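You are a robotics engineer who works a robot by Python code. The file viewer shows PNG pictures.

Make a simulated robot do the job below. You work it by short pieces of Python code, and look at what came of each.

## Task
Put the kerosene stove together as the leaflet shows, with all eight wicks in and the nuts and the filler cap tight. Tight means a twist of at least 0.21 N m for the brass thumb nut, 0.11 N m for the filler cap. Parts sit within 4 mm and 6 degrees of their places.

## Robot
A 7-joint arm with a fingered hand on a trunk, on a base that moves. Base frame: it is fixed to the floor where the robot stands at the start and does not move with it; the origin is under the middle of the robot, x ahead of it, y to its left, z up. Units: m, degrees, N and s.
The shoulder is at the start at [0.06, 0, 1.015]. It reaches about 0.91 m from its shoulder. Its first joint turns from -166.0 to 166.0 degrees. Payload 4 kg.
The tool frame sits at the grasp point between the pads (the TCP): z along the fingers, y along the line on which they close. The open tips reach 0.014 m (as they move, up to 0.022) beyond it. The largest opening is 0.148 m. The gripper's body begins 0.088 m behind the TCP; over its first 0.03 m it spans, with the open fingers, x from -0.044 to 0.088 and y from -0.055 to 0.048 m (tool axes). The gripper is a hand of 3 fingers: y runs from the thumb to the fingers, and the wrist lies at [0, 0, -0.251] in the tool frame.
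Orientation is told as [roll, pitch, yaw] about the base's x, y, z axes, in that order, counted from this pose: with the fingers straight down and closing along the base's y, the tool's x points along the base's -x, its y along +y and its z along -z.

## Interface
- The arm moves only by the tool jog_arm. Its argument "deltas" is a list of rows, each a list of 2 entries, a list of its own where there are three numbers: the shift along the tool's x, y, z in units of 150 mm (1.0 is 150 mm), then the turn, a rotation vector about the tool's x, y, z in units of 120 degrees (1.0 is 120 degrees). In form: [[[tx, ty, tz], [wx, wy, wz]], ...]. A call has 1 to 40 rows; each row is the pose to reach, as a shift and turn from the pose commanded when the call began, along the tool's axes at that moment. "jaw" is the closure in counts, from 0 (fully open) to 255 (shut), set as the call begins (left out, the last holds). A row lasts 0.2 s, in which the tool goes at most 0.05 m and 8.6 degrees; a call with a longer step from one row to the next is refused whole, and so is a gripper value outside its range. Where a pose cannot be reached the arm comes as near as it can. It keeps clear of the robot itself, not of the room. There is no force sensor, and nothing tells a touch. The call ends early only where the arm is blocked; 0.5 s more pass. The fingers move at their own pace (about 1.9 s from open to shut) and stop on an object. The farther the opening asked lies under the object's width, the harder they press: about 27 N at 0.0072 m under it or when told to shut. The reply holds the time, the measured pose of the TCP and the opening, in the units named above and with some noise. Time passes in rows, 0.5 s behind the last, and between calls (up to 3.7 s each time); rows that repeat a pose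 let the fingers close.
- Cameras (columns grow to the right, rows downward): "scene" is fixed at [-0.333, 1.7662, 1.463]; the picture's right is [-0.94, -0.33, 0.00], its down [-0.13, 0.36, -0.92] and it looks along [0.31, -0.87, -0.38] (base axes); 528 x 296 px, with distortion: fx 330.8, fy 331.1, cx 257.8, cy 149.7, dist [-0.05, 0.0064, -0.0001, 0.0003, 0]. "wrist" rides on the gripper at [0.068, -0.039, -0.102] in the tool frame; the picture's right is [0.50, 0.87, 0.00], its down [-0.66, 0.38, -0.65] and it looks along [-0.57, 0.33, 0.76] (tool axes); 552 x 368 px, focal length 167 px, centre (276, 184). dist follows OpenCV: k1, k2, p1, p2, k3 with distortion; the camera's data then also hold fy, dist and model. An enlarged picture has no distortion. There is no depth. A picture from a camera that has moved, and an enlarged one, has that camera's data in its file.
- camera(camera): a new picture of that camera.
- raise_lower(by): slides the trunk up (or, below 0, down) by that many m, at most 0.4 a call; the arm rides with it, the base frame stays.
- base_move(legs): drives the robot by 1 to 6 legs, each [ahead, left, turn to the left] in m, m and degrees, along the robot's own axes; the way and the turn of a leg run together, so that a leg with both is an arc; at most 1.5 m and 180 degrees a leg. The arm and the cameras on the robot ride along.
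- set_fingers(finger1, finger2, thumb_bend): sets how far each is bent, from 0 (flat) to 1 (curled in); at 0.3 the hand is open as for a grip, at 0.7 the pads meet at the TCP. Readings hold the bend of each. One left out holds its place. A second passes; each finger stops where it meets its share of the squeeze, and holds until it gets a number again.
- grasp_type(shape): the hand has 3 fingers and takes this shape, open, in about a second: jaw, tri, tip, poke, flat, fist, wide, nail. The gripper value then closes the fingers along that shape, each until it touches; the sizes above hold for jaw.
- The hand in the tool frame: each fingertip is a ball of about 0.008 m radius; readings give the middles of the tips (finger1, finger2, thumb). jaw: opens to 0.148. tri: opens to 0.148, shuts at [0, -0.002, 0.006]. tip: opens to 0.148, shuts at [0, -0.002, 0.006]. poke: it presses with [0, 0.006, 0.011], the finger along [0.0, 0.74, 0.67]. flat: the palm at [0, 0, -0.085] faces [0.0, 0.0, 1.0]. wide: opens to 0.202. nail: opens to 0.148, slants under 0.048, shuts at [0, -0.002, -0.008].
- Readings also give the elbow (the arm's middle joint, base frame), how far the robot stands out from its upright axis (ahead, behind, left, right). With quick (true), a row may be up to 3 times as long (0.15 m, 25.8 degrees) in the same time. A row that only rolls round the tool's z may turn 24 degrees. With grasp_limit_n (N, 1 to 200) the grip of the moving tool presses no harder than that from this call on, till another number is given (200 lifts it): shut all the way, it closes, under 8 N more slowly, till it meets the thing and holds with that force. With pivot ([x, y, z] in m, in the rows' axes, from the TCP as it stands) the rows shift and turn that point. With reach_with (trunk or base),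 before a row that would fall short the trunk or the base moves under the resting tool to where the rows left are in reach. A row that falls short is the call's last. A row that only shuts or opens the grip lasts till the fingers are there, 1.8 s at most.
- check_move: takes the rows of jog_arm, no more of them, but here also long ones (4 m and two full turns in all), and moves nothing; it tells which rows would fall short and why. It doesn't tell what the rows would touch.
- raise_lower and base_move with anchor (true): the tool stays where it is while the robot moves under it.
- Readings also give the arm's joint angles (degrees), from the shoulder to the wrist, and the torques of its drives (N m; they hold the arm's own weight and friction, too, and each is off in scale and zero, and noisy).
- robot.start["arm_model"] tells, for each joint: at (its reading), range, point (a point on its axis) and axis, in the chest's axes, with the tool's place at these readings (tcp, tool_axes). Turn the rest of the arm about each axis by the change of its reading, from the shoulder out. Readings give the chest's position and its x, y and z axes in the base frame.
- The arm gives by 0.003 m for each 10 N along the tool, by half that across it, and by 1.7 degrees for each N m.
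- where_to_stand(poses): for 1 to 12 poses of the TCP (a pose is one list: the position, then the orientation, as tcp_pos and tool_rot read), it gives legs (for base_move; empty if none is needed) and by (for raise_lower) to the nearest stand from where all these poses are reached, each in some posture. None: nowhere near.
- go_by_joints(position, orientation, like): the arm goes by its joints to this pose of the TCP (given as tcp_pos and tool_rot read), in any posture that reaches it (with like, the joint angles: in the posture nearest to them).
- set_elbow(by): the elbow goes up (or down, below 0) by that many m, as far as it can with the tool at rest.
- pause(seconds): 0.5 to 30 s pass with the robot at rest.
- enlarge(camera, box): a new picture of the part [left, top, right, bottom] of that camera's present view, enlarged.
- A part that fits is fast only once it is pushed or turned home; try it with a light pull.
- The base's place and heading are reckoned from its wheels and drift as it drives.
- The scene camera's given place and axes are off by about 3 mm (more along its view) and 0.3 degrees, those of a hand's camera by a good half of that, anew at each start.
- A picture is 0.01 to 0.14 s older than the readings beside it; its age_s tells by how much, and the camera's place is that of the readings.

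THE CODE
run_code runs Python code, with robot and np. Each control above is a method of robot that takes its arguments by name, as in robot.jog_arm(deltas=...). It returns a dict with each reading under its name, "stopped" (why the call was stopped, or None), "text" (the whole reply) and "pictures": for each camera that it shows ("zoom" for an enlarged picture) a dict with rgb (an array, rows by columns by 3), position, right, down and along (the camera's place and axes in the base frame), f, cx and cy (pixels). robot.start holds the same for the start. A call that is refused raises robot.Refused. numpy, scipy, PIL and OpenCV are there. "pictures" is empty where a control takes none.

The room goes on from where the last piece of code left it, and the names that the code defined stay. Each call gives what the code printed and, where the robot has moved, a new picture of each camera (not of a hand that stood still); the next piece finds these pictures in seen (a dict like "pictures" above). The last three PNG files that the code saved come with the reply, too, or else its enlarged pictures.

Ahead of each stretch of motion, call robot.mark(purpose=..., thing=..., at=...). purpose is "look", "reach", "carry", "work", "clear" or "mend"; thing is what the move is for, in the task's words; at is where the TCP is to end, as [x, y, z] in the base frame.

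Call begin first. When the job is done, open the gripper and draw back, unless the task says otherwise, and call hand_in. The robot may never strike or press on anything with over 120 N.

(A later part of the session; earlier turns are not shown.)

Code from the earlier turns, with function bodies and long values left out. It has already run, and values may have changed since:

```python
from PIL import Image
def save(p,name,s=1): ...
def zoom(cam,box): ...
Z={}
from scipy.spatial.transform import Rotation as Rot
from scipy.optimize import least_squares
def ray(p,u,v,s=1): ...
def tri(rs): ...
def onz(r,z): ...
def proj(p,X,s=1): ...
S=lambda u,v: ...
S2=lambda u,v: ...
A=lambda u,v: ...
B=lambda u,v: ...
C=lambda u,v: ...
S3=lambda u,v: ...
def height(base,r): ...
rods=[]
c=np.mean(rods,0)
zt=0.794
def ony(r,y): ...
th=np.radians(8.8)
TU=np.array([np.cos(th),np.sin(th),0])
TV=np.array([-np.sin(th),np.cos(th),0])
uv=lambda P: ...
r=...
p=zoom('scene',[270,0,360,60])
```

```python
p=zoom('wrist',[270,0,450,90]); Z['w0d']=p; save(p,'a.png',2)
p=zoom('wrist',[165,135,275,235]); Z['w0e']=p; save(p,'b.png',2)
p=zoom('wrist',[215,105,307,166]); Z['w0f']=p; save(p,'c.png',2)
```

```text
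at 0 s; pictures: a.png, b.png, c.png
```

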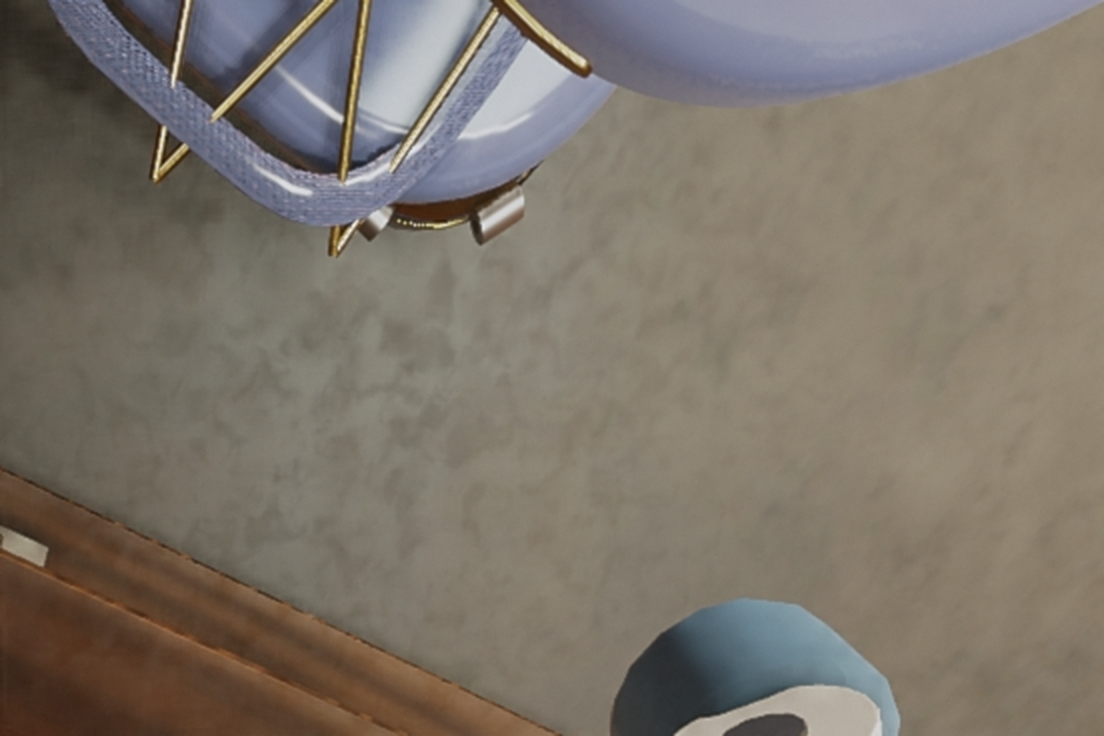

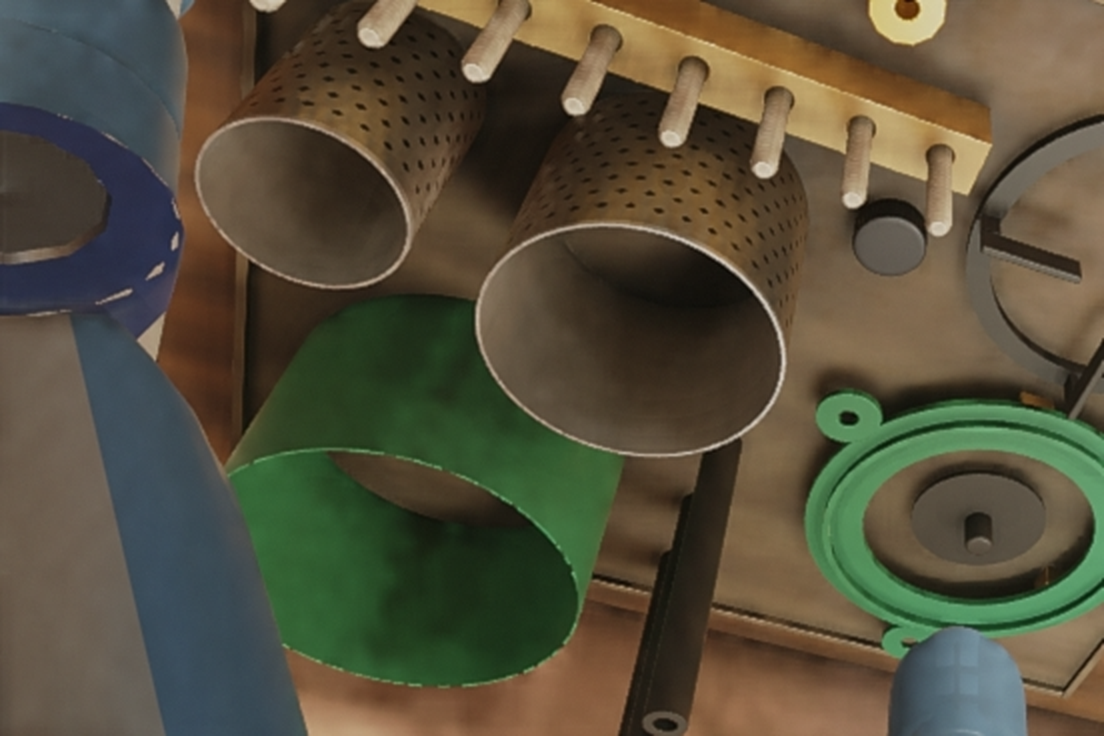

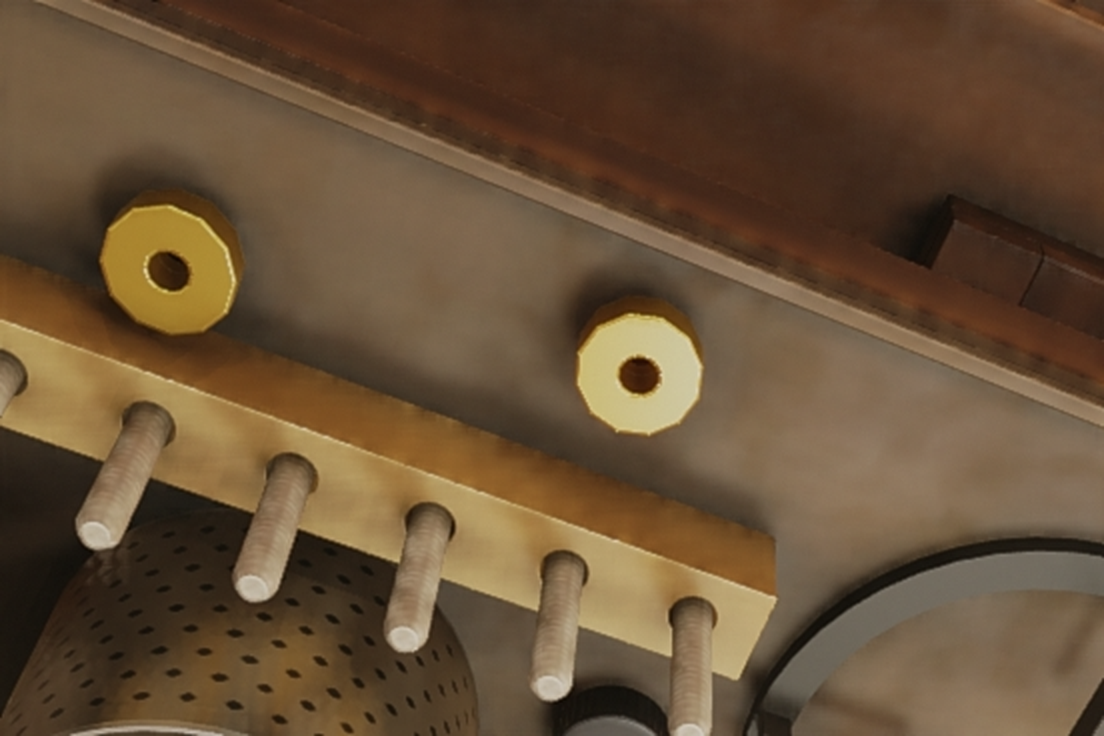

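```python
D=lambda u,v:ray(Z['w0d'],u,v,2)
print(tri([D(333,255),ray(Z['b3'],455,474,2.5)]),tri([D(155,181),ray(Z['b3'],462,425,2.5)]))
for q in [(510,5),(590,72),(650,96),(750,106),(900,72)]: print(onz(D(*q),0.79))
print('wall',uv(onz(ray(robot.start['pictures']['wrist'],330,243),0.79)))
AM=robot.start['arm_model']
R0=np.diag([-1.,1,-1])
def rpy2R(r): return Rot.from_euler('xyz',r,degrees=True).as_matrix()@R0
def R2rpy(R): return Rot.from_matrix(R@R0.T).as_euler('xyz',degrees=True)
def fk(q):
    R=np.eye(3);t=np.zeros(3);pts=[]
    for i in range(7):
        a=np.array(AM['axis'][i]);a=a/np.linalg.norm(a);pt=np.array(AM['point'][i])
        pts.append(R@pt+t)
        Ri=Rot.from_rotvec(a*np.radians(q[i]-AM['at'][i])).as_matrix()
        t=R@(pt-Ri@pt)+t; R=R@Ri
    return R@np.array(AM['tcp'])+t,R@np.array(AM['tool_axes']).T,pts
best=max((np.linalg.norm(fk([0,0,0,a,0,0,0])[2][5]-np.array([0.06,0,0])),a) for a in range(2,40)); print(best)
for a in (20,30,40,50): print(a,np.linalg.norm(fk([0,0,0,a,0,0,0])[2][5]-np.array([0.06,0,0])))
print(robot.check_move(deltas=[[[0,0,0.5],[0,0,0]]]))
import inspect
print([m for m in dir(robot) if not m.startswith('_')])
```

```text
(array([0.2416, 0.1298, 0.2671]), [2.3, 2.3]) (array([0.2736, 0.001 , 0.2655]), [0.8, 0.8])
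[0.2334 0.0369 0.79  ]
[0.2313 0.0666 0.79  ]
[0.2259 0.0855 0.79  ]
[0.2128 0.1123 0.79  ]
[0.187  0.1433 0.79  ]
wall [0.921 0.402 0.79 ]
(np.float64(0.6642575317257824), 13)
20 0.6628835947696735
30 0.656636218364475
40 0.6453935611463419
50 0.6292412997265537
{'stopped': None, 'text': 'every row is in reach\nfingertips at the last pose, as now bent (base frame): [[0.339, 0.027, 1.025], [0.481, 0.027, 1.025], [0.41, -0.096, 1.025]]', 'every row is in reach': '', 'fingertips at the last pose, as now bent (base frame)': [[0.339, 0.027, 1.025], [0.481, 0.027, 1.025], [0.41, -0.096, 1.025]], 'pictures': {}}
['Refused', 'start']
at 0 s; pictures: scene, wrist
```

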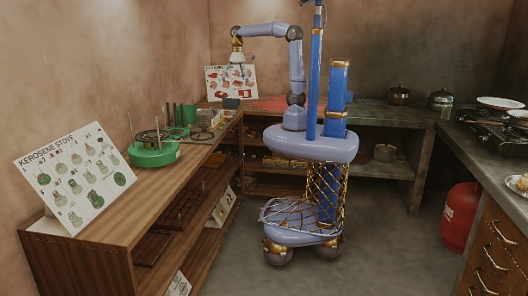

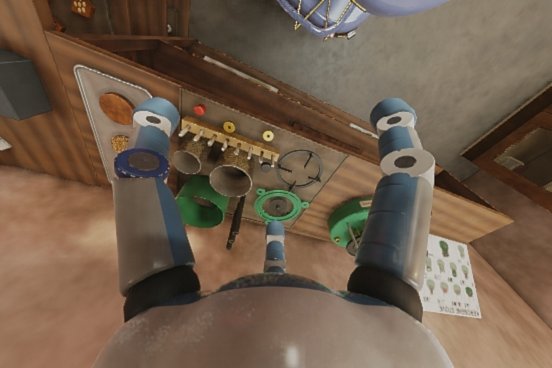

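```python
robot.mark(purpose='reach',thing='red knob',at=[0.537,-0.141,0.81])
r=robot.base_move(legs=[[0.176,0.174,8.8]]); print(r['text'])
r=robot.raise_lower(by=0.12,anchor=True); print(r['text'])
```

```text
clock: 2.0
tcp_pos: [0.5683, 0.2337, 1.106]
tool_rot: [-0.1, -0.1, 8.8]
width: 0.1479
shape: jaw
bend: [0.3, 0.3, 0.3]
fingertips: [[0.0711, 0.0409, 0.0059], [-0.0706, 0.0409, 0.0054], [-0.0007, -0.0816, 0.0063]]
joint angles: [-0.1, -2.0, -2.3, 97.8, -0.1, 84.2, -92.2]
joint torques: [0.0, -5.15, 0.93, -8.66, 0.09, 0.18, 0.1]
elbow: [0.2429, 0.1964, 1.3523]
trunk travel left (down, up): [-0.45, 0.14]
robot x, y, heading: [0.1579, 0.1867, 8.8]
stands out: [0.493, 0.328, 0.336, 0.274]
chest position: [0.1593, 0.1851, 1.0142]
chest axes: [[0.9883, 0.1522, -0.0002], [-0.1522, 0.9883, -0.0004], [0.0002, 0.0004, 1.0]]
clock: 4.5
tcp_pos: [0.567, 0.2326, 1.1045]
tool_rot: [-0.1, -0.1, 8.8]
width: 0.1479
shape: jaw
bend: [0.3, 0.3, 0.3]
fingertips: [[0.0711, 0.0409, 0.0059], [-0.0706, 0.0409, 0.0054], [-0.0007, -0.0816, 0.0063]]
joint angles: [0.9, 1.6, -1.4, 115.5, 0.0, 62.9, -92.3]
joint torques: [0.18, -6.41, 1.19, -8.58, 0.11, 0.2, 0.05]
elbow: [0.2615, 0.198, 1.4704]
trunk travel left (down, up): [-0.57, 0.02]
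robot x, y, heading: [0.1575, 0.1862, 8.7]
stands out: [0.493, 0.327, 0.335, 0.274]
chest position: [0.1598, 0.1833, 1.1338]
chest axes: [[0.9884, 0.152, -0.0001], [-0.152, 0.9884, 0.0], [0.0001, 0.0001, 1.0]]
at 4 s; pictures: scene, wrist
```

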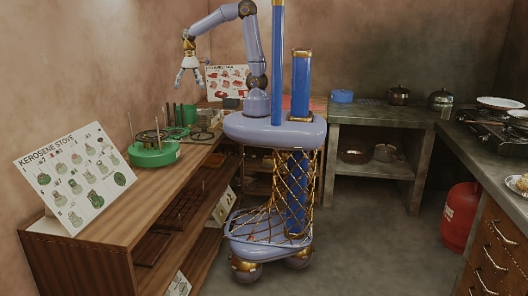

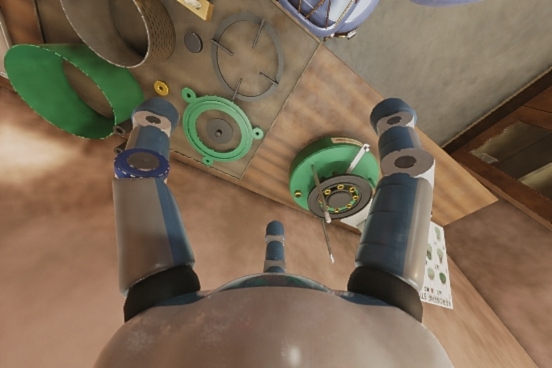

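```python
def cam(p): return {k:v for k,v in p.items() if k!='rgb'}
print(cam(seen['wrist']))
for n,b in zip('abc',[[280,130,390,240],[170,75,280,170],[170,10,300,100]]):
    p=zoom('wrist',b); Z['w1'+n]=p; save(p,n+'.png',2.5); print(cam(p))
```

```text
{'position': array([0.5076, 0.1844, 1.207 ]), 'right': array([-0.6253,  0.7805,  0.0004]), 'down': array([0.5911, 0.4732, 0.6532]), 'along': array([ 0.5096,  0.4087, -0.7571]), 'f': 166.8, 'cx': 276.0, 'cy': 184.0, 'age_s': 0.047}
{'position': array([0.5076, 0.1844, 1.207 ]), 'right': array([-0.6253,  0.7805,  0.0004]), 'down': array([0.5911, 0.4732, 0.6532]), 'along': array([ 0.5096,  0.4087, -0.7571]), 'f': 558.2, 'cx': 78.6, 'cy': 180.7, 'age_s': 0.047}
{'position': array([0.5076, 0.1844, 1.207 ]), 'right': array([-0.6253,  0.7805,  0.0004]), 'down': array([0.5911, 0.4732, 0.6532]), 'along': array([ 0.5096,  0.4087, -0.7571]), 'f': 646.3, 'cx': 473.6, 'cy': 422.2, 'age_s': 0.047}
{'position': array([0.5076, 0.1844, 1.207 ]), 'right': array([-0.6253,  0.7805,  0.0004]), 'down': array([0.5911, 0.4732, 0.6532]), 'along': array([ 0.5096,  0.4087, -0.7571]), 'f': 682.2, 'cx': 443.6, 'cy': 711.5, 'age_s': 0.047}
at 4 s; pictures: a.png, b.png, c.png
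```

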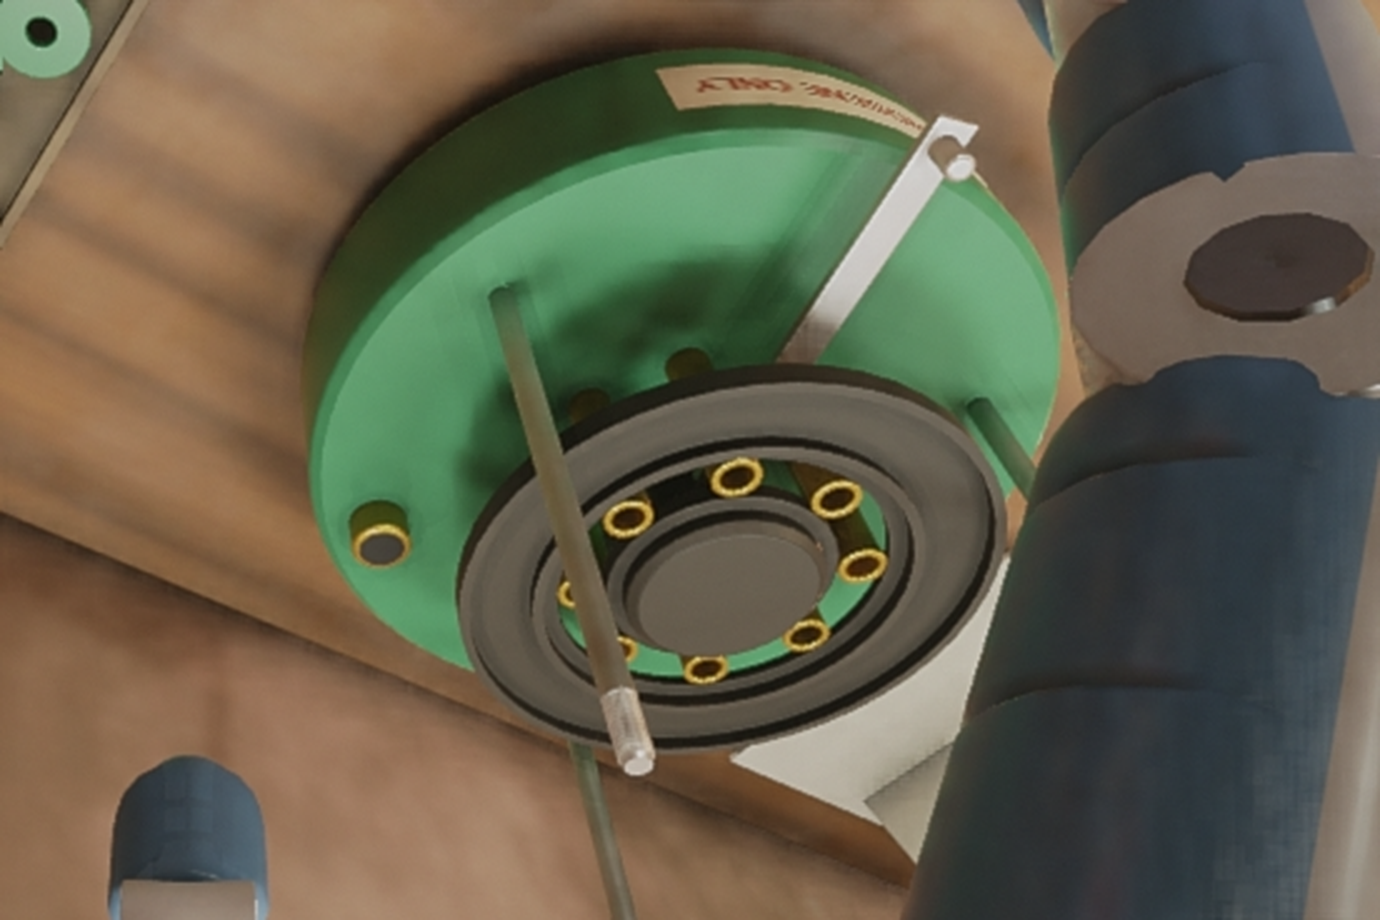

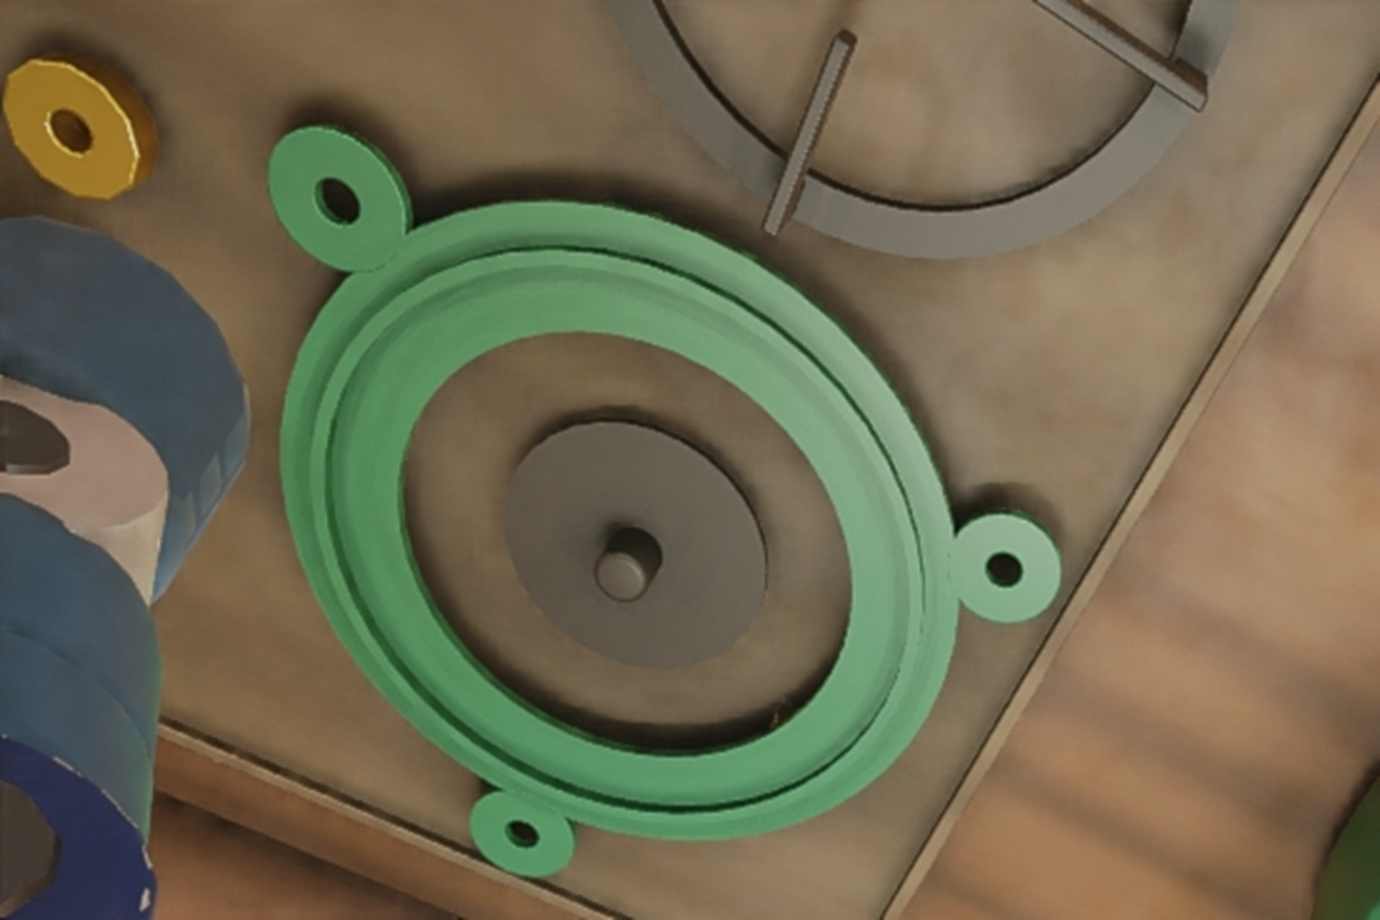

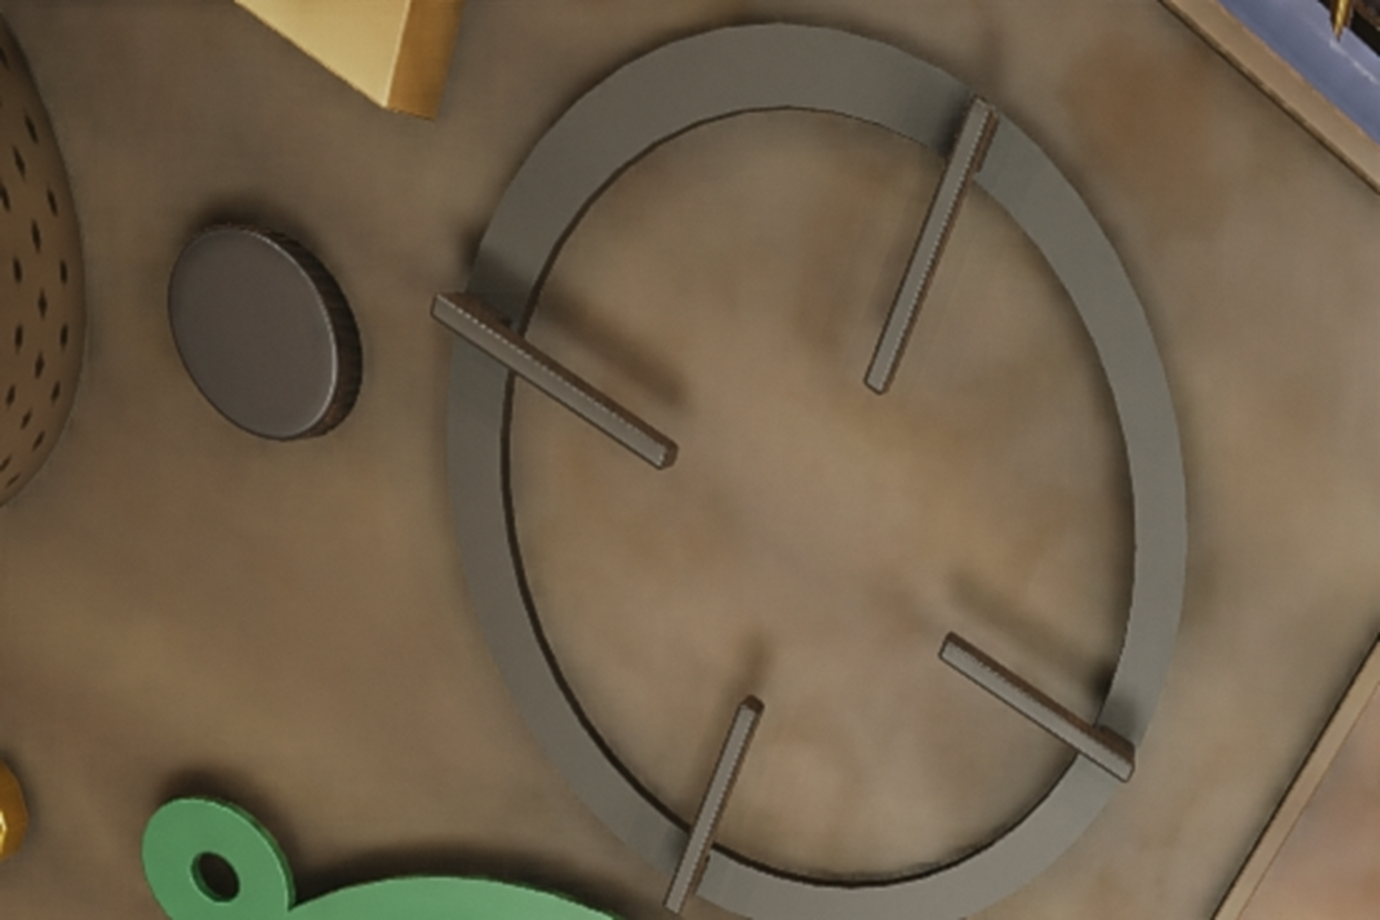

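```python
r=robot.camera(camera='wrist'); print(r['text'],r.keys())
for i in range(4):
    r=robot.pause(seconds=0.5); c=robot.camera(camera='wrist')['pictures']['wrist']
    print(r['tcp_pos'],r['tool_rot'],r['joint angles'],r['joint torques'],c['position'],c['right'],c['along'])
```

```text
taken dict_keys(['stopped', 'text', 'taken', 'pictures'])
[0.5669, 0.2326, 1.105] [0.1, 0.0, 8.7] [0.9, 1.6, -1.4, 115.4, 0.0, 63.0, -92.3] [0.0, -6.05, 1.03, -8.02, 0.16, 0.16, 0.07] [0.5075 0.1844 1.2075] [-0.6252  0.7805  0.0001] [ 0.51    0.4086 -0.7569]
[0.5664, 0.2334, 1.1042] [0.1, 0.0, 8.7] [0.9, 1.6, -1.4, 115.4, 0.0, 63.0, -92.3] [-0.04, -5.66, 1.16, -8.13, 0.16, 0.12, 0.06] [0.5075 0.1844 1.2075] [-0.6252  0.7805  0.0002] [ 0.5099  0.4087 -0.7569]
[0.5664, 0.2334, 1.1042] [0.0, -0.1, 8.7] [0.9, 1.6, -1.4, 115.4, 0.0, 63.0, -92.3] [-0.11, -5.56, 0.93, -8.21, 0.16, 0.1, 0.06] [0.5058 0.1849 1.2072] [-0.6261  0.7797 -0.0014] [ 0.5096  0.4078 -0.7576]
[0.5664, 0.2334, 1.1042] [0.0, 0.0, 8.7] [0.9, 1.6, -1.4, 115.4, 0.0, 63.0, -92.3] [-0.05, -5.73, 1.04, -8.05, 0.16, 0.12, 0.03] [0.5058 0.1849 1.2072] [-0.6261  0.7797 -0.0014] [ 0.5096  0.4078 -0.7576]
at 6 s; pictures: scene, wrist
```

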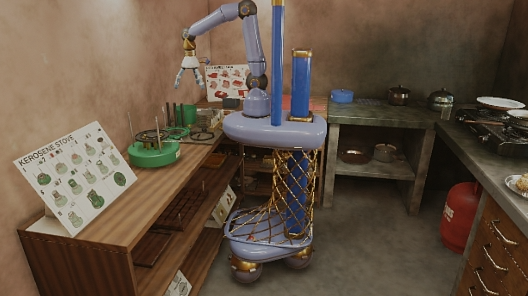

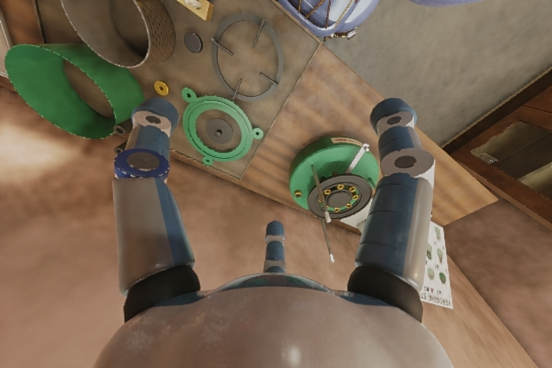

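```python
from scipy.ndimage import map_coordinates, gaussian_filter
from PIL import ImageDraw
# nominal hand-eye (tool frame)
w=robot.start['pictures']['wrist']
a30=np.radians(30)
HE_R0=R0.T@np.array([w['right'],w['down'],w['along']]).T
U,_,Vt=np.linalg.svd(HE_R0); HE_R0=U@Vt
HE_t0=np.array([0.068,-0.039,-0.102])
print(HE_R0)
HE=np.zeros(6); SC=np.zeros(6)
CP=np.array([0.5669,0.2329,1.1050]); CR=rpy2R([0,0,8.74])
POSES={0:dict(p=np.array([0.4100,-0.0138,1.1059]),R=rpy2R([0,0,0]),stand=0),1:dict(p=CP.copy(),R=CR.copy(),stand=1)}
PID=1
def campose(p,R,he=None):
    he=HE if he is None else he
    return p+R@(HE_t0+he[:3]), R@Rot.from_rotvec(he[3:]).as_matrix()@HE_R0
sc0=Z['c2']; SC_R0=np.array([sc0['right'],sc0['down'],sc0['along']]).T; U,_,Vt=np.linalg.svd(SC_R0); SC_R0=U@Vt; SC_t0=np.array(sc0['position'])
def scpose(sc=None):
    sc=SC if sc is None else sc
    return SC_t0+sc[:3],Rot.from_rotvec(sc[3:]).as_matrix()@SC_R0
def fix(p):
    """picture with my best estimate of the camera's pose"""
    q=dict(p)
    if p['pid']=='s': o,R=scpose()
    else:
        P=POSES[p['pid']]; o,R=campose(P.get('pe',P['p']),P.get('Re',P['R']))
    q.update(position=o,right=R[:,0],down=R[:,1],along=R[:,2]); return q
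for k in Z: Z[k]['pid']=0 if k.startswith('w0') else 1 if k.startswith('w1') else 's'
def full(camn):
    if camn=='wrist': return fix(dict(f=166.8,cx=276.,cy=184.,pid=PID))
    return fix(dict(f=330.8,cx=257.8,cy=149.7,pid='s'))
def shot(X,rad=0.03,camn='wrist'):
    X=np.array(X,float); F=full(camn)
    pts=np.array([X+rad*np.array([np.cos(a),np.sin(a),0]) for a in np.linspace(0,6.28,12)]) if X.ndim==1 else X
    u=proj(F,pts); W,H=(552,368) if camn=='wrist' else (528,296)
    if camn=='scene':
        n=(u-[257.8,149.7])/330.8; r2=(n**2).sum(1,keepdims=True); u=n*(1-0.05*r2+0.0064*r2**2)*330.8+[257.8,149.7]
    lo,hi=u.min(0),u.max(0); c=(lo+hi)/2; k=min(1,max((hi-lo)[0]/W,(hi-lo)[1]/H,1/6)); h=np.array([W,H])*k/2
    c=np.clip(c,h,[W,H]-h)
    p=zoom(camn,[float(c[0]-h[0]),float(c[1]-h[1]),float(c[0]+h[0]),float(c[1]+h[1])]); p['pid']=PID if camn=='wrist' else 's'
    return p
def samp(q,X,img=None):
    u=proj(q,X)-0.5; im=q['rgb'] if img is None else img
    if im.ndim==2: return map_coordinates(im.astype(float),[u[...,1],u[...,0]],order=1,cval=np.nan)
    return np.stack([map_coordinates(im[...,k].astype(float),[u[...,1],u[...,0]],order=3,cval=0) for k in range(3)],-1)
def rect(p,c,half,N=600,circles=(),gain=1.3,tick=None):
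    """top view on the plane z=c[2]: x up, y left"""
    q=fix(p); g=(np.arange(N)+0.5)/N*2*half-half
    X=np.stack([c[0]-g[:,None]+0*g[None],c[1]-g[None]+0*g[:,None],np.full((N,N),c[2])],-1)
    im=Image.fromarray(np.clip(samp(q,X)*gain,0,255).astype(np.uint8)); d=ImageDraw.Draw(im); k=N/2/half
    for cc in circles:
        x,y,r=N/2-(cc[1]-c[1])*k,N/2-(cc[0]-c[0])*k,cc[2]*k
        for a in np.linspace(0,2*np.pi,36,endpoint=False):
            d.ellipse([x+r*np.cos(a)-.7,y+r*np.sin(a)-.7,x+r*np.cos(a)+.7,y+r*np.sin(a)+.7],fill=(0,255,255))
        d.line([x-4,y,x+4,y],fill=(255,0,255));d.line([x,y-4,x,y+4],fill=(255,0,255))
    tick=tick or (0.01 if half>0.02 else 0.001)
    for t in np.arange(-int(half/tick),int(half/tick)+1):
        L=12 if t%5==0 else 6
        d.line([N/2+t*tick*k,0,N/2+t*tick*k,L],fill=(255,255,0)); d.line([0,N/2+t*tick*k,L,N/2+t*tick*k],fill=(255,255,0))
    return im
def tile(ims,name,cols=None):
    cols=cols or len(ims); w=max(i.width for i in ims);h=max(i.height for i in ims)
    T=Image.new('RGB',(w*cols,h*((len(ims)+cols-1)//cols)))
    for i,m in enumerate(ims): T.paste(m,(i%cols*w,i//cols*h))
    T.save(name)
def fitc(p,c,r,band=0.0015,pol=0,wts=(1,1,1),ang=(0,360),fixr=False,ridge=False,it=3):
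    """fit a level circle at height c[2]; pol +1: brighter outside"""
    q=fix(p); g=gaussian_filter(q['rgb'].astype(float)@np.array(wts)/np.abs(wts).sum(),0.7); c=np.array(c,float)
    a=np.radians(np.linspace(*ang,120,endpoint=False)); dv=np.stack([np.cos(a),np.sin(a),0*a],-1)
    for k in range(it):
        t=np.linspace(-band,band,61); I=samp(q,c+dv[:,None]*(r+t)[None,:,None],g)
        G=I-np.nanmean(I,1,keepdims=True) if ridge else np.gradient(I,axis=1); G=np.abs(G) if pol==0 else G*pol
        G=np.nan_to_num(G,nan=-1e3); j=G.argmax(1); s=G.max(1); ok=(j>0)&(j<60)&(s>0.35*np.percentile(s,75))
        P=(c+dv*(r+t[j])[:,None])[ok,:2]
        f=lambda x:np.linalg.norm(P-x[:2],axis=1)-(r if fixr else x[2])
        x=least_squares(f,[c[0],c[1],r],loss='cauchy',f_scale=max(0.0001,band/12)).x
        c[:2]=x[:2]; r=r if fixr else x[2]; res=f(x); band=max(band*0.65,0.0005)
    return c,r,float(np.median(np.abs(res))*1000),int((np.abs(res)<0.0003).sum())
OBS=[]
def obs(name,p,X=None,uv_=None,s=1,sig=None):
    q=fix(p)
    n=((proj(q,X) if X is not None else np.array(uv_)/s)-[q['cx'],q['cy']])/q['f']
    OBS[:]=[o for o in OBS if not(o[0]==name and o[1]==p['pid'])]
    OBS.append((name,p['pid'],n,sig or (0.0004 if p['pid']=='s' else 0.0008)))
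for n,l in dict(knob=[('c2',1102,302),('w0a',343,192)],nutA=[('c2',1022,362),('w0a',708,390)],nutB=[('c2',989,437),('w0f',640,375)],nutC=[('c2',519,398),('w1b',69,131)],
  w1=[('c2',1013,173),('w0a',128,484)],w8=[('c2',856,317),('w0b',441,213)],disc=[('c2',307,480),('w0b',487,566),('w1b',622,576)],
  ear1=[('c2',506,440),('w0b',340,424),('w1b',337,200)],ear2=[('c2',335,582),('w0b',707,529),('w1b',1004,569)],cap=[('w0b',387,232),('w1c',253,334)],
  tv1=[('w0b',598,269),('w1c',664,463),('c2',775,504)],tv2=[('w0b',707,232),('w1c',874,389),('c2',682,523)],tv3=[('w0b',736,314),('w1c',943,654),('c2',640,560)][:2],
  pin=[('b2',1069,275),('w1a',961,167)],rod3=[('c3',694,68),('w1a',639,765)],neck=[('w0c',372,549),('w1a',381,546)],plate=[('b2',634,213),('w1a',729,594)],
  tA=[('b2',771,213),('w1a',737,478)]).items():
    for k,u,v in l: obs(n,Z[k],uv_=(u,v),s=2 if k.startswith('w0') else 2.5,sig=0.0005 if k[0]!='w' else 0.0012)
OBS[:]=[o for o in OBS if o[0] not in('tA',) and not(o[0]=='tv2' and o[1]=='s')]
LM={}; STAND={0:np.zeros(3),1:np.zeros(3)}; REF=1; EXTRA=[]
def standT(s,p,R):
    Rz=Rot.from_rotvec([0,0,s[2]]).as_matrix(); c=np.array([0.16,0.185,0]); return Rz@(p-c)+c+[s[0],s[1],0],Rz@R
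def BA(sp=0.0005,sr=0.0012,verbose=True):
    global HE,SC
    names=sorted({o[0] for o in OBS if sum(1 for x in OBS if x[0]==o[0])>1 or o[0] in LM}); pids=sorted({o[1] for o in OBS if o[1]!='s'}); sts=[s for s in STAND if s!=REF]
    for n in names:
        if n not in LM:
            rs=[]
            for o in OBS:
                if o[0]==n: rs.append(ray(fix(dict(f=1,cx=0,cy=0,pid=o[1])),*o[2]))
            LM[n]=tri(rs)[0]
    ob=[o for o in OBS if o[0] in names]
    x0=np.concatenate([HE,SC]+[STAND[s] for s in sts]+[POSES[i].get('d',np.zeros(6)) for i in pids]+[LM[n] for n in names])
    o1=12+3*len(sts);o2=o1+6*len(pids); li=np.array([names.index(o[0]) for o in ob]); ci=np.array([len(pids) if o[1]=='s' else pids.index(o[1]) for o in ob]); nn=np.array([o[2] for o in ob]); sg=np.array([o[3] for o in ob])
    L0=x0[o2:].copy()
    def poses(x):
        st={s:x[12+3*i:15+3*i] for i,s in enumerate(sts)}; st[REF]=np.zeros(3); out=[]
        dR=Rot.from_rotvec(x[o1:o2].reshape(-1,6)[:,3:]).as_matrix()
        for j,i in enumerate(pids):
            P=POSES[i]; out.append(standT(st[P['stand']],P['p']+x[o1+6*j:o1+6*j+3],dR[j]@P['R']))
        return st,out
    def f(x):
        st,ps=poses(x); ht,hR=campose(np.zeros(3),np.eye(3),x[:6]); cs=[(p+R@ht,R@hR) for p,R in ps]+[scpose(x[6:12])]; L=x[o2:].reshape(-1,3)
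        O=np.array([c[0] for c in cs])[ci];RR=np.array([c[1] for c in cs])[ci]; Dd=np.einsum('nij,ni->nj',RR,L[li]-O)
        e=((Dd[:,:2]/Dd[:,2:]-nn)/sg[:,None]/np.sqrt(1+(nn**2).sum(1,keepdims=True))).ravel()
        pr=[x[:3]/0.0015,x[3:6]/0.003,x[6:9]/0.006,x[9:12]/0.006,x[12:o1]/np.tile([0.006,0.006,0.006],len(sts)),(x[o1:o2].reshape(-1,6)/([sp]*3+[sr]*3)).ravel(),(x[o2:]-L0)/0.3]
        Ld=dict(zip(names,L)); ex=[np.atleast_1d(g(Ld,x[:6])) for g in EXTRA]
        return np.concatenate([e]+pr+ex)
    s=least_squares(f,x0,x_scale=0.001,loss='soft_l1',f_scale=2.5); x=s.x; HE=x[:6];SC=x[6:12]; st,ps=poses(x); STAND.update(st)
    for j,i in enumerate(pids): POSES[i].update(d=x[o1+6*j:o1+6*j+6],pe=ps[j][0],Re=ps[j][1])
    for j,n in enumerate(names): LM[n]=x[o2+3*j:o2+3*j+3]
    e=np.linalg.norm(f(x)[:2*len(ob)].reshape(-1,2),axis=1); cov=np.linalg.inv(s.jac.T@s.jac); sd=np.sqrt(np.diag(cov))
    if verbose:
        print('HE mm',HE[:3]*1000,'+-',sd[:3]*1000,'deg',np.degrees(HE[3:]),'\nSC',SC[:3]*1000,np.degrees(SC[3:]),'stands',{k:v*1000 for k,v in STAND.items()})
        print('rms',np.sqrt((e**2).mean()),'worst',[(ob[i][0],ob[i][1],round(e[i],1)) for i in np.argsort(-e)[:5]])
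    return {n:sd[o2+3*j:o2+3*j+3] for j,n in enumerate(names)}
sd=BA()
for n in sd: print(n,LM[n],sd[n]*1000)
```

```text
[[ 0.4998 -0.6554 -0.5662]
 [ 0.8661  0.3783  0.3266]
 [ 0.0002 -0.6537  0.7568]]
HE mm [-0.0041 -0.0092 -0.1012] +- [1.4823 1.4971 1.4854] deg [ 0.0466  0.0001 -0.048 ] 
SC [ 0.3085 -0.1866 -1.5952] [ 0.0558  0.2238 -0.1643] stands {0: array([-2.417 , -2.3636,  0.8985]), 1: array([0., 0., 0.])}
rms 3.394101540969825 worst [('tv1', 's', np.float64(20.5)), ('tv1', 0, np.float64(3.0)), ('plate', 's', np.float64(1.0)), ('tv1', 1, np.float64(0.9)), ('ear2', 0, np.float64(0.8))]
cap [0.6068 0.0642 0.7991] [2.2182 2.2634 3.1079]
disc [0.7357 0.1826 0.8117] [2.5476 2.0892 3.0507]
ear1 [0.6988 0.0916 0.803 ] [2.5142 2.2514 3.1728]
ear2 [0.676  0.2598 0.8025] [2.3026 2.0221 2.9979]
knob [ 0.5343 -0.1468  0.8109] [2.669  3.2433 4.271 ]
neck [0.7317 0.4479 0.8615] [3.3322 3.3313 4.2784]
nutA [ 0.5397 -0.0739  0.8042] [2.4998 2.7372 3.9423]
nutB [0.5112 0.0212 0.8038] [2.2242 2.3435 3.6119]
nutC [0.7218 0.0408 0.8034] [2.8661 2.6886 3.6971]
pin [0.5225 0.4523 0.8837] [1.9521 2.2576 2.4563]
plate [0.6487 0.5097 0.9094] [2.0893 2.393  2.4166]
rod3 [0.6383 0.4121 1.0245] [1.9058 2.2064 2.1137]
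tv1 [0.5742 0.1337 0.8099] [2.088  2.0666 3.3359]
tv2 [0.541  0.1579 0.8131] [2.0117 1.9996 3.1135]
tv3 [0.5663 0.1905 0.8116] [2.0585 1.9653 3.2049]
w1 [ 0.5799 -0.1563  0.8633] [2.9463 3.2994 3.9864]
w8 [0.5514 0.0569 0.862 ] [2.2346 2.1735 3.2106]
at 6 s; pictures: none, as the robot has not moved
```

```python
OBS[:]=[o for o in OBS if not(o[0]=='tv1' and o[1]=='s')]
sd=BA()
for n in sd: print(n,LM[n])
c=LM['plate']
pw=shot(c,0.088); ps=shot(c,0.088,'scene'); Z['w1p']=pw; Z['sp']=ps
pn=shot(LM['neck'],0.02); pp=shot(LM['pin'],0.02); Z['w1n']=pn; Z['w1pin']=pp
tile([rect(pw,c-[0,0,0.004],0.09,700),rect(ps,c-[0,0,0.004],0.09,700)],'a.png')
save(ps,'b.png',2.5)
tile([Image.fromarray(pn['rgb']).resize((828,552)),Image.fromarray(pp['rgb']).resize((828,552))],'c.png')
```

```text
HE mm [-0.0351 -0.0108 -0.1115] +- [1.4824 1.4971 1.4855] deg [ 0.0336  0.0078 -0.0319] 
SC [-0.5347 -0.1927 -1.8043] [ 0.0625  0.1824 -0.1643] stands {0: array([-1.819 , -0.1087, -1.5445]), 1: array([0., 0., 0.])}
rms 0.3061625623114323 worst [('plate', 's', np.float64(0.9)), ('plate', 1, np.float64(0.6)), ('disc', 0, np.float64(0.5)), ('ear1', 0, np.float64(0.5)), ('ear1', 1, np.float64(0.5))]
cap [0.6062 0.0648 0.8008]
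disc [0.7353 0.1827 0.8125]
ear1 [0.6982 0.092  0.8039]
ear2 [0.6758 0.2598 0.8032]
knob [ 0.5335 -0.1453  0.8117]
neck [0.7309 0.4465 0.8632]
nutA [ 0.5391 -0.0725  0.805 ]
nutB [0.5109 0.0224 0.8046]
nutC [0.7215 0.041  0.8038]
pin [0.5225 0.4522 0.8839]
plate [0.6487 0.5095 0.9097]
rod3 [0.6381 0.4117 1.0248]
tv1 [0.5735 0.134  0.8149]
tv2 [0.5407 0.1581 0.8151]
tv3 [0.566  0.1906 0.8136]
w1 [ 0.579  -0.1549  0.8641]
w8 [0.5511 0.0579 0.8628]
at 6 s; pictures: a.png, b.png, c.png
```

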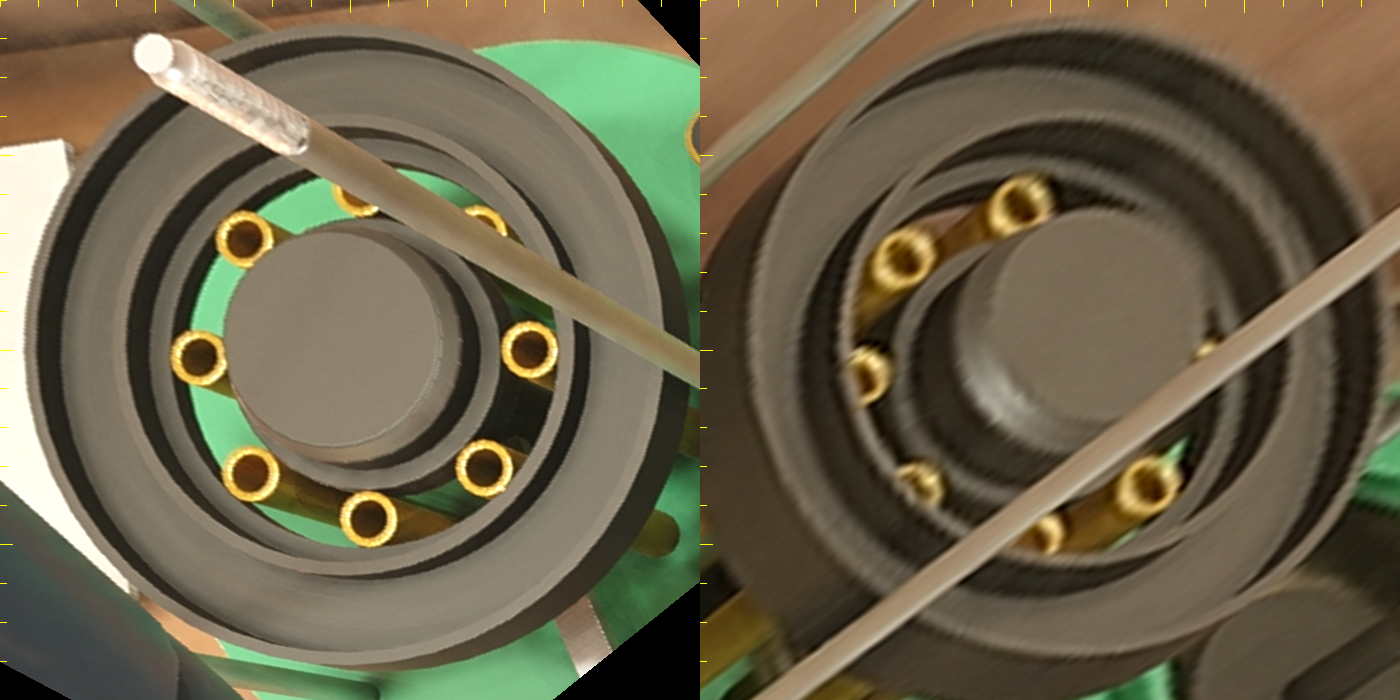

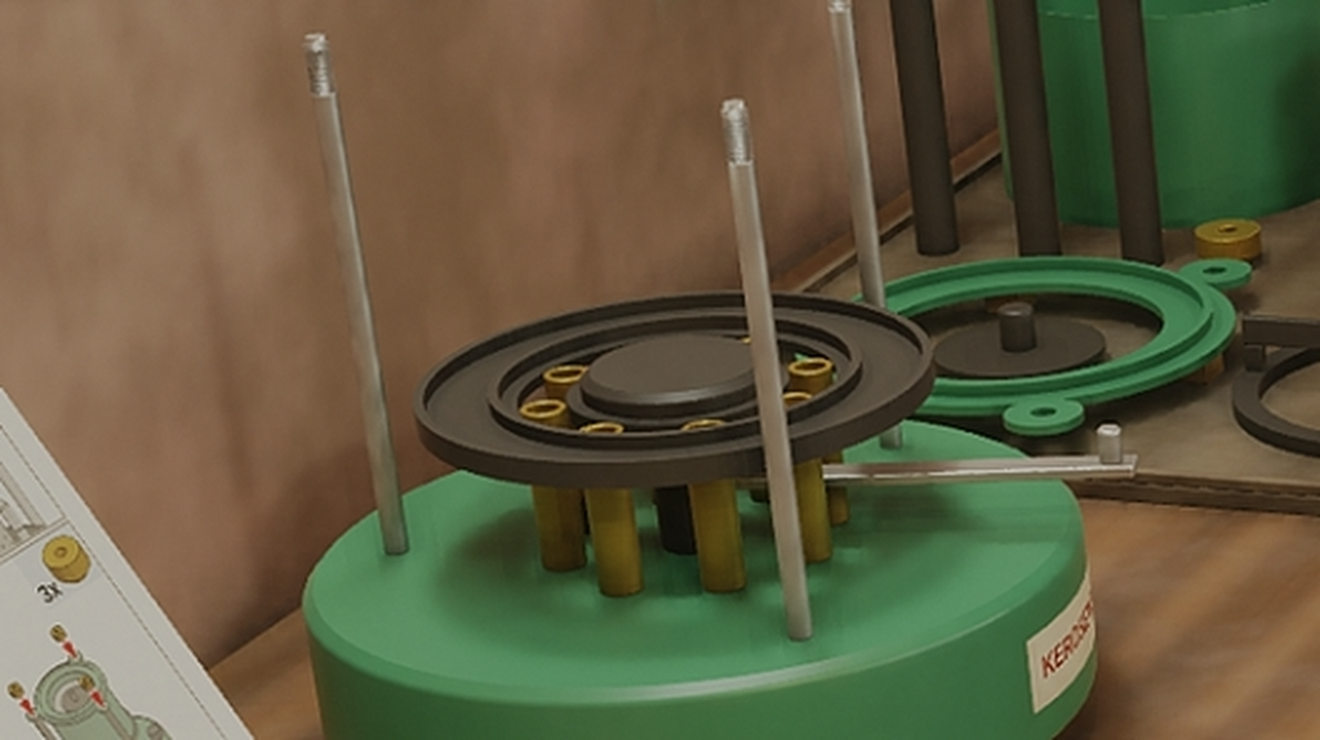

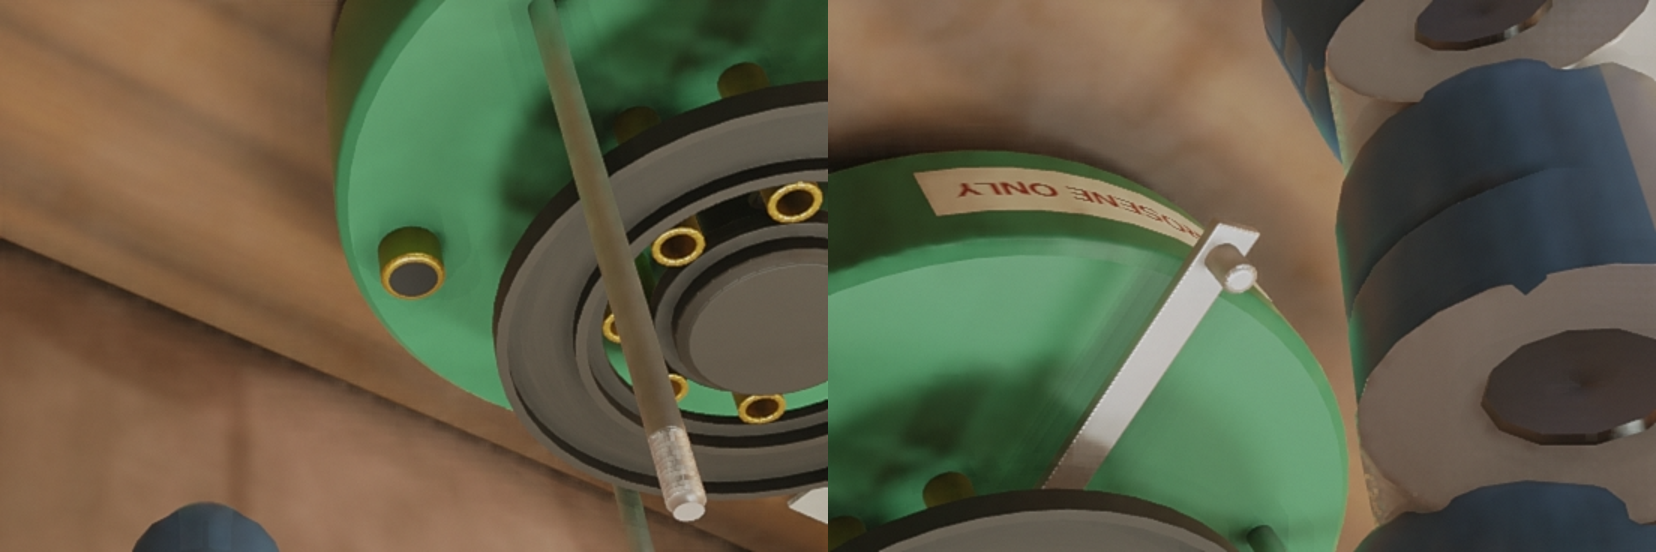

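```python
from scipy.spatial.transform import Slerp
def Y(yaw): return rpy2R([0,0,yaw])
LOG=[]; LAST=None
def counts(w): return int(round(np.clip(255*(1-w/0.148),0,255)))
def plan(wps,v=0.042,rnd=0.04,w=8.0,acc=2.5):
    P=[CP]+[np.array(x[0],float) for x in wps]; Rs=[CR]
    for x in wps: Rs.append(Rs[-1] if x[1] is None else x[1])
    vs=[(x[2] if len(x)>2 else v) for x in wps]; n=len(wps)
    L=[max(np.linalg.norm(P[i+1]-P[i]),1e-6) for i in range(n)]
    sl=Slerp(np.arange(n+1),Rot.from_matrix(np.array(Rs))); ts=np.linspace(0,n,n*300+1)
    Q=np.stack([np.interp(ts,np.arange(n+1),np.array(P)[:,k]) for k in range(3)],1)
    for i in range(1,n):
        d=min(rnd,0.5*L[i-1],0.5*L[i]); a,b=d/L[i-1],d/L[i]
        m=(ts>i-a)&(ts<i+b); s=np.where(ts[m]<i,0.5*(ts[m]-i+a)/a,0.5+0.5*(ts[m]-i)/b)[:,None]
        A_=P[i]+(P[i-1]-P[i])*a; B_=P[i]+(P[i+1]-P[i])*b; Q[m]=(1-s)**2*A_+2*s*(1-s)*P[i]+s*s*B_
    RR=sl(ts); dth=np.degrees((RR[:-1].inv()*RR[1:]).magnitude()); dp=np.linalg.norm(np.diff(Q,axis=0),axis=1)
    vv=np.array(vs)[np.minimum(ts[:-1].astype(int),n-1)]
    # ease from a fast leg into a slow one
    for i in range(len(vv)-2,-1,-1): vv[i]=min(vv[i],np.sqrt(vv[i+1]**2+2*0.016*dp[i]))
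    for i in range(1,len(vv)): vv[i]=min(vv[i],np.sqrt(vv[i-1]**2+2*0.016*dp[i]))
    ww=w if np.linalg.norm(P[-1]-P[0])>1e-9 or n>1 else w
    cost=np.concatenate([[0],np.cumsum(np.maximum(dp/vv,dth/ww)+1e-12)]); T=cost[-1]
    N=max(1,int(np.ceil(T+min(acc-1,T)))); k=np.arange(N)+0.5; sp=np.minimum(1,np.minimum(k,N-k)/max(acc-1,0.5)); sp=sp/sp.sum()*T
    while sp.max()>1.02:
        N+=1;k=np.arange(N)+0.5; sp=np.minimum(1,np.minimum(k,N-k)/max(acc-1,0.5)); sp=sp/sp.sum()*T
    tt=np.clip(np.interp(np.cumsum(sp),cost,ts),0,n); tt[-1]=n
    return [(np.array([np.interp(t,ts,Q[:,k]) for k in range(3)]),sl(t).as_matrix()) for t in tt]
def torows(poses):
    rows=[];prev=np.zeros(3)
    for p,R in poses:
        rv=Rot.from_matrix(CR.T@R).as_rotvec(); a=np.linalg.norm(rv)
        if a>1e-6:
            alt=rv*(1-2*np.pi/a)
            if np.linalg.norm(alt-prev)<np.linalg.norm(rv-prev): rv=alt
        prev=rv; rows.append([list(map(float,CR.T@(p-CP)/0.15)),list(map(float,np.degrees(rv)/120))])
    return rows
STANDID=1
def note_pose(r):
    global PID,LAST
    PID=max(POSES)+1; POSES[PID]=dict(p=CP.copy(),R=CR.copy(),stand=STANDID,r={k:v for k,v in r.items() if k!='pictures'}); LAST=r
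def run(poses,quiet=False,**kw):
    global CP,CR
    if 'w' in kw: kw['jaw']=counts(kw.pop('w'))
    for i in range(0,len(poses),40):
        ch=poses[i:i+40]; r=robot.jog_arm(deltas=torows(ch),**kw); CP,CR=ch[-1][0].copy(),ch[-1][1].copy(); note_pose(r)
        err=np.array(r['tcp_pos'])-CP; er=np.degrees(Rot.from_matrix(rpy2R(r['tool_rot'])@CR.T).as_rotvec())
        if r['stopped'] or np.linalg.norm(err)>0.005:
            print('!!',r['text']); raise RuntimeError('stopped or off: %s %s'%(r['stopped'],err))
    if not quiet: print('pid',PID,'rows',len(poses),'t',r['clock'],'CP',CP,'err',np.round(err*1000,1),np.round(er,1),'w',r['width'],'q',r['joint angles'],'tq',r['joint torques'],'trunk',r['trunk travel left (down, up)'][1])
    return r
def go(wps,v=0.042,rnd=0.04,**kw): return run(plan(wps,v,rnd),**kw)
def chk(wps):
    ps=plan(wps); ps=ps[::-1][::int(np.ceil(len(ps)/40))][::-1]; return robot.check_move(deltas=torows(ps))['text']
def grip(w=None,n=1,**kw):
    if w is not None: kw['w']=w
    return run([(CP,CR)]*n,**kw)
k=LM['knob']; wps=[([0.535,-0.08,0.94],Y(22)),([k[0],k[1],0.888],Y(26))]
print(chk(wps))
robot.mark(purpose='reach',thing='red knob',at=[float(k[0]),float(k[1]),0.81])
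r=go(wps,w=0.032); print(r['bend'],r['fingertips'])
pk=shot(k,0.03); ph=shot(CP+[0,0,0.045],0.07,'scene')
save(pk,'a.png',2); save(ph,'b.png',2.5)
```

```text
every row is in reach
fingertips at the last pose, as now bent (base frame): [[0.452, -0.14, 0.883], [0.58, -0.077, 0.883], [0.57, -0.219, 0.883]]
pid 2 rows 12 t 9.7 CP [ 0.5335 -0.1453  0.888 ] err [ 0.5  0.3 -1. ] [-0.   0.1  0. ] w 0.0316 q [57.1, 38.6, 1.8, 104.4, -2.0, 37.0, -161.3] tq [-0.45, -11.57, 0.98, -5.75, 0.15, 0.07, 0.06] trunk 0.02
[0.61, 0.61, 0.62] [[0.0213, 0.0121, 0.0056], [-0.0205, 0.0124, 0.0061], [-0.0002, -0.0243, 0.0066]]
at 10 s; pictures: scene, wrist, a.png, b.png
```

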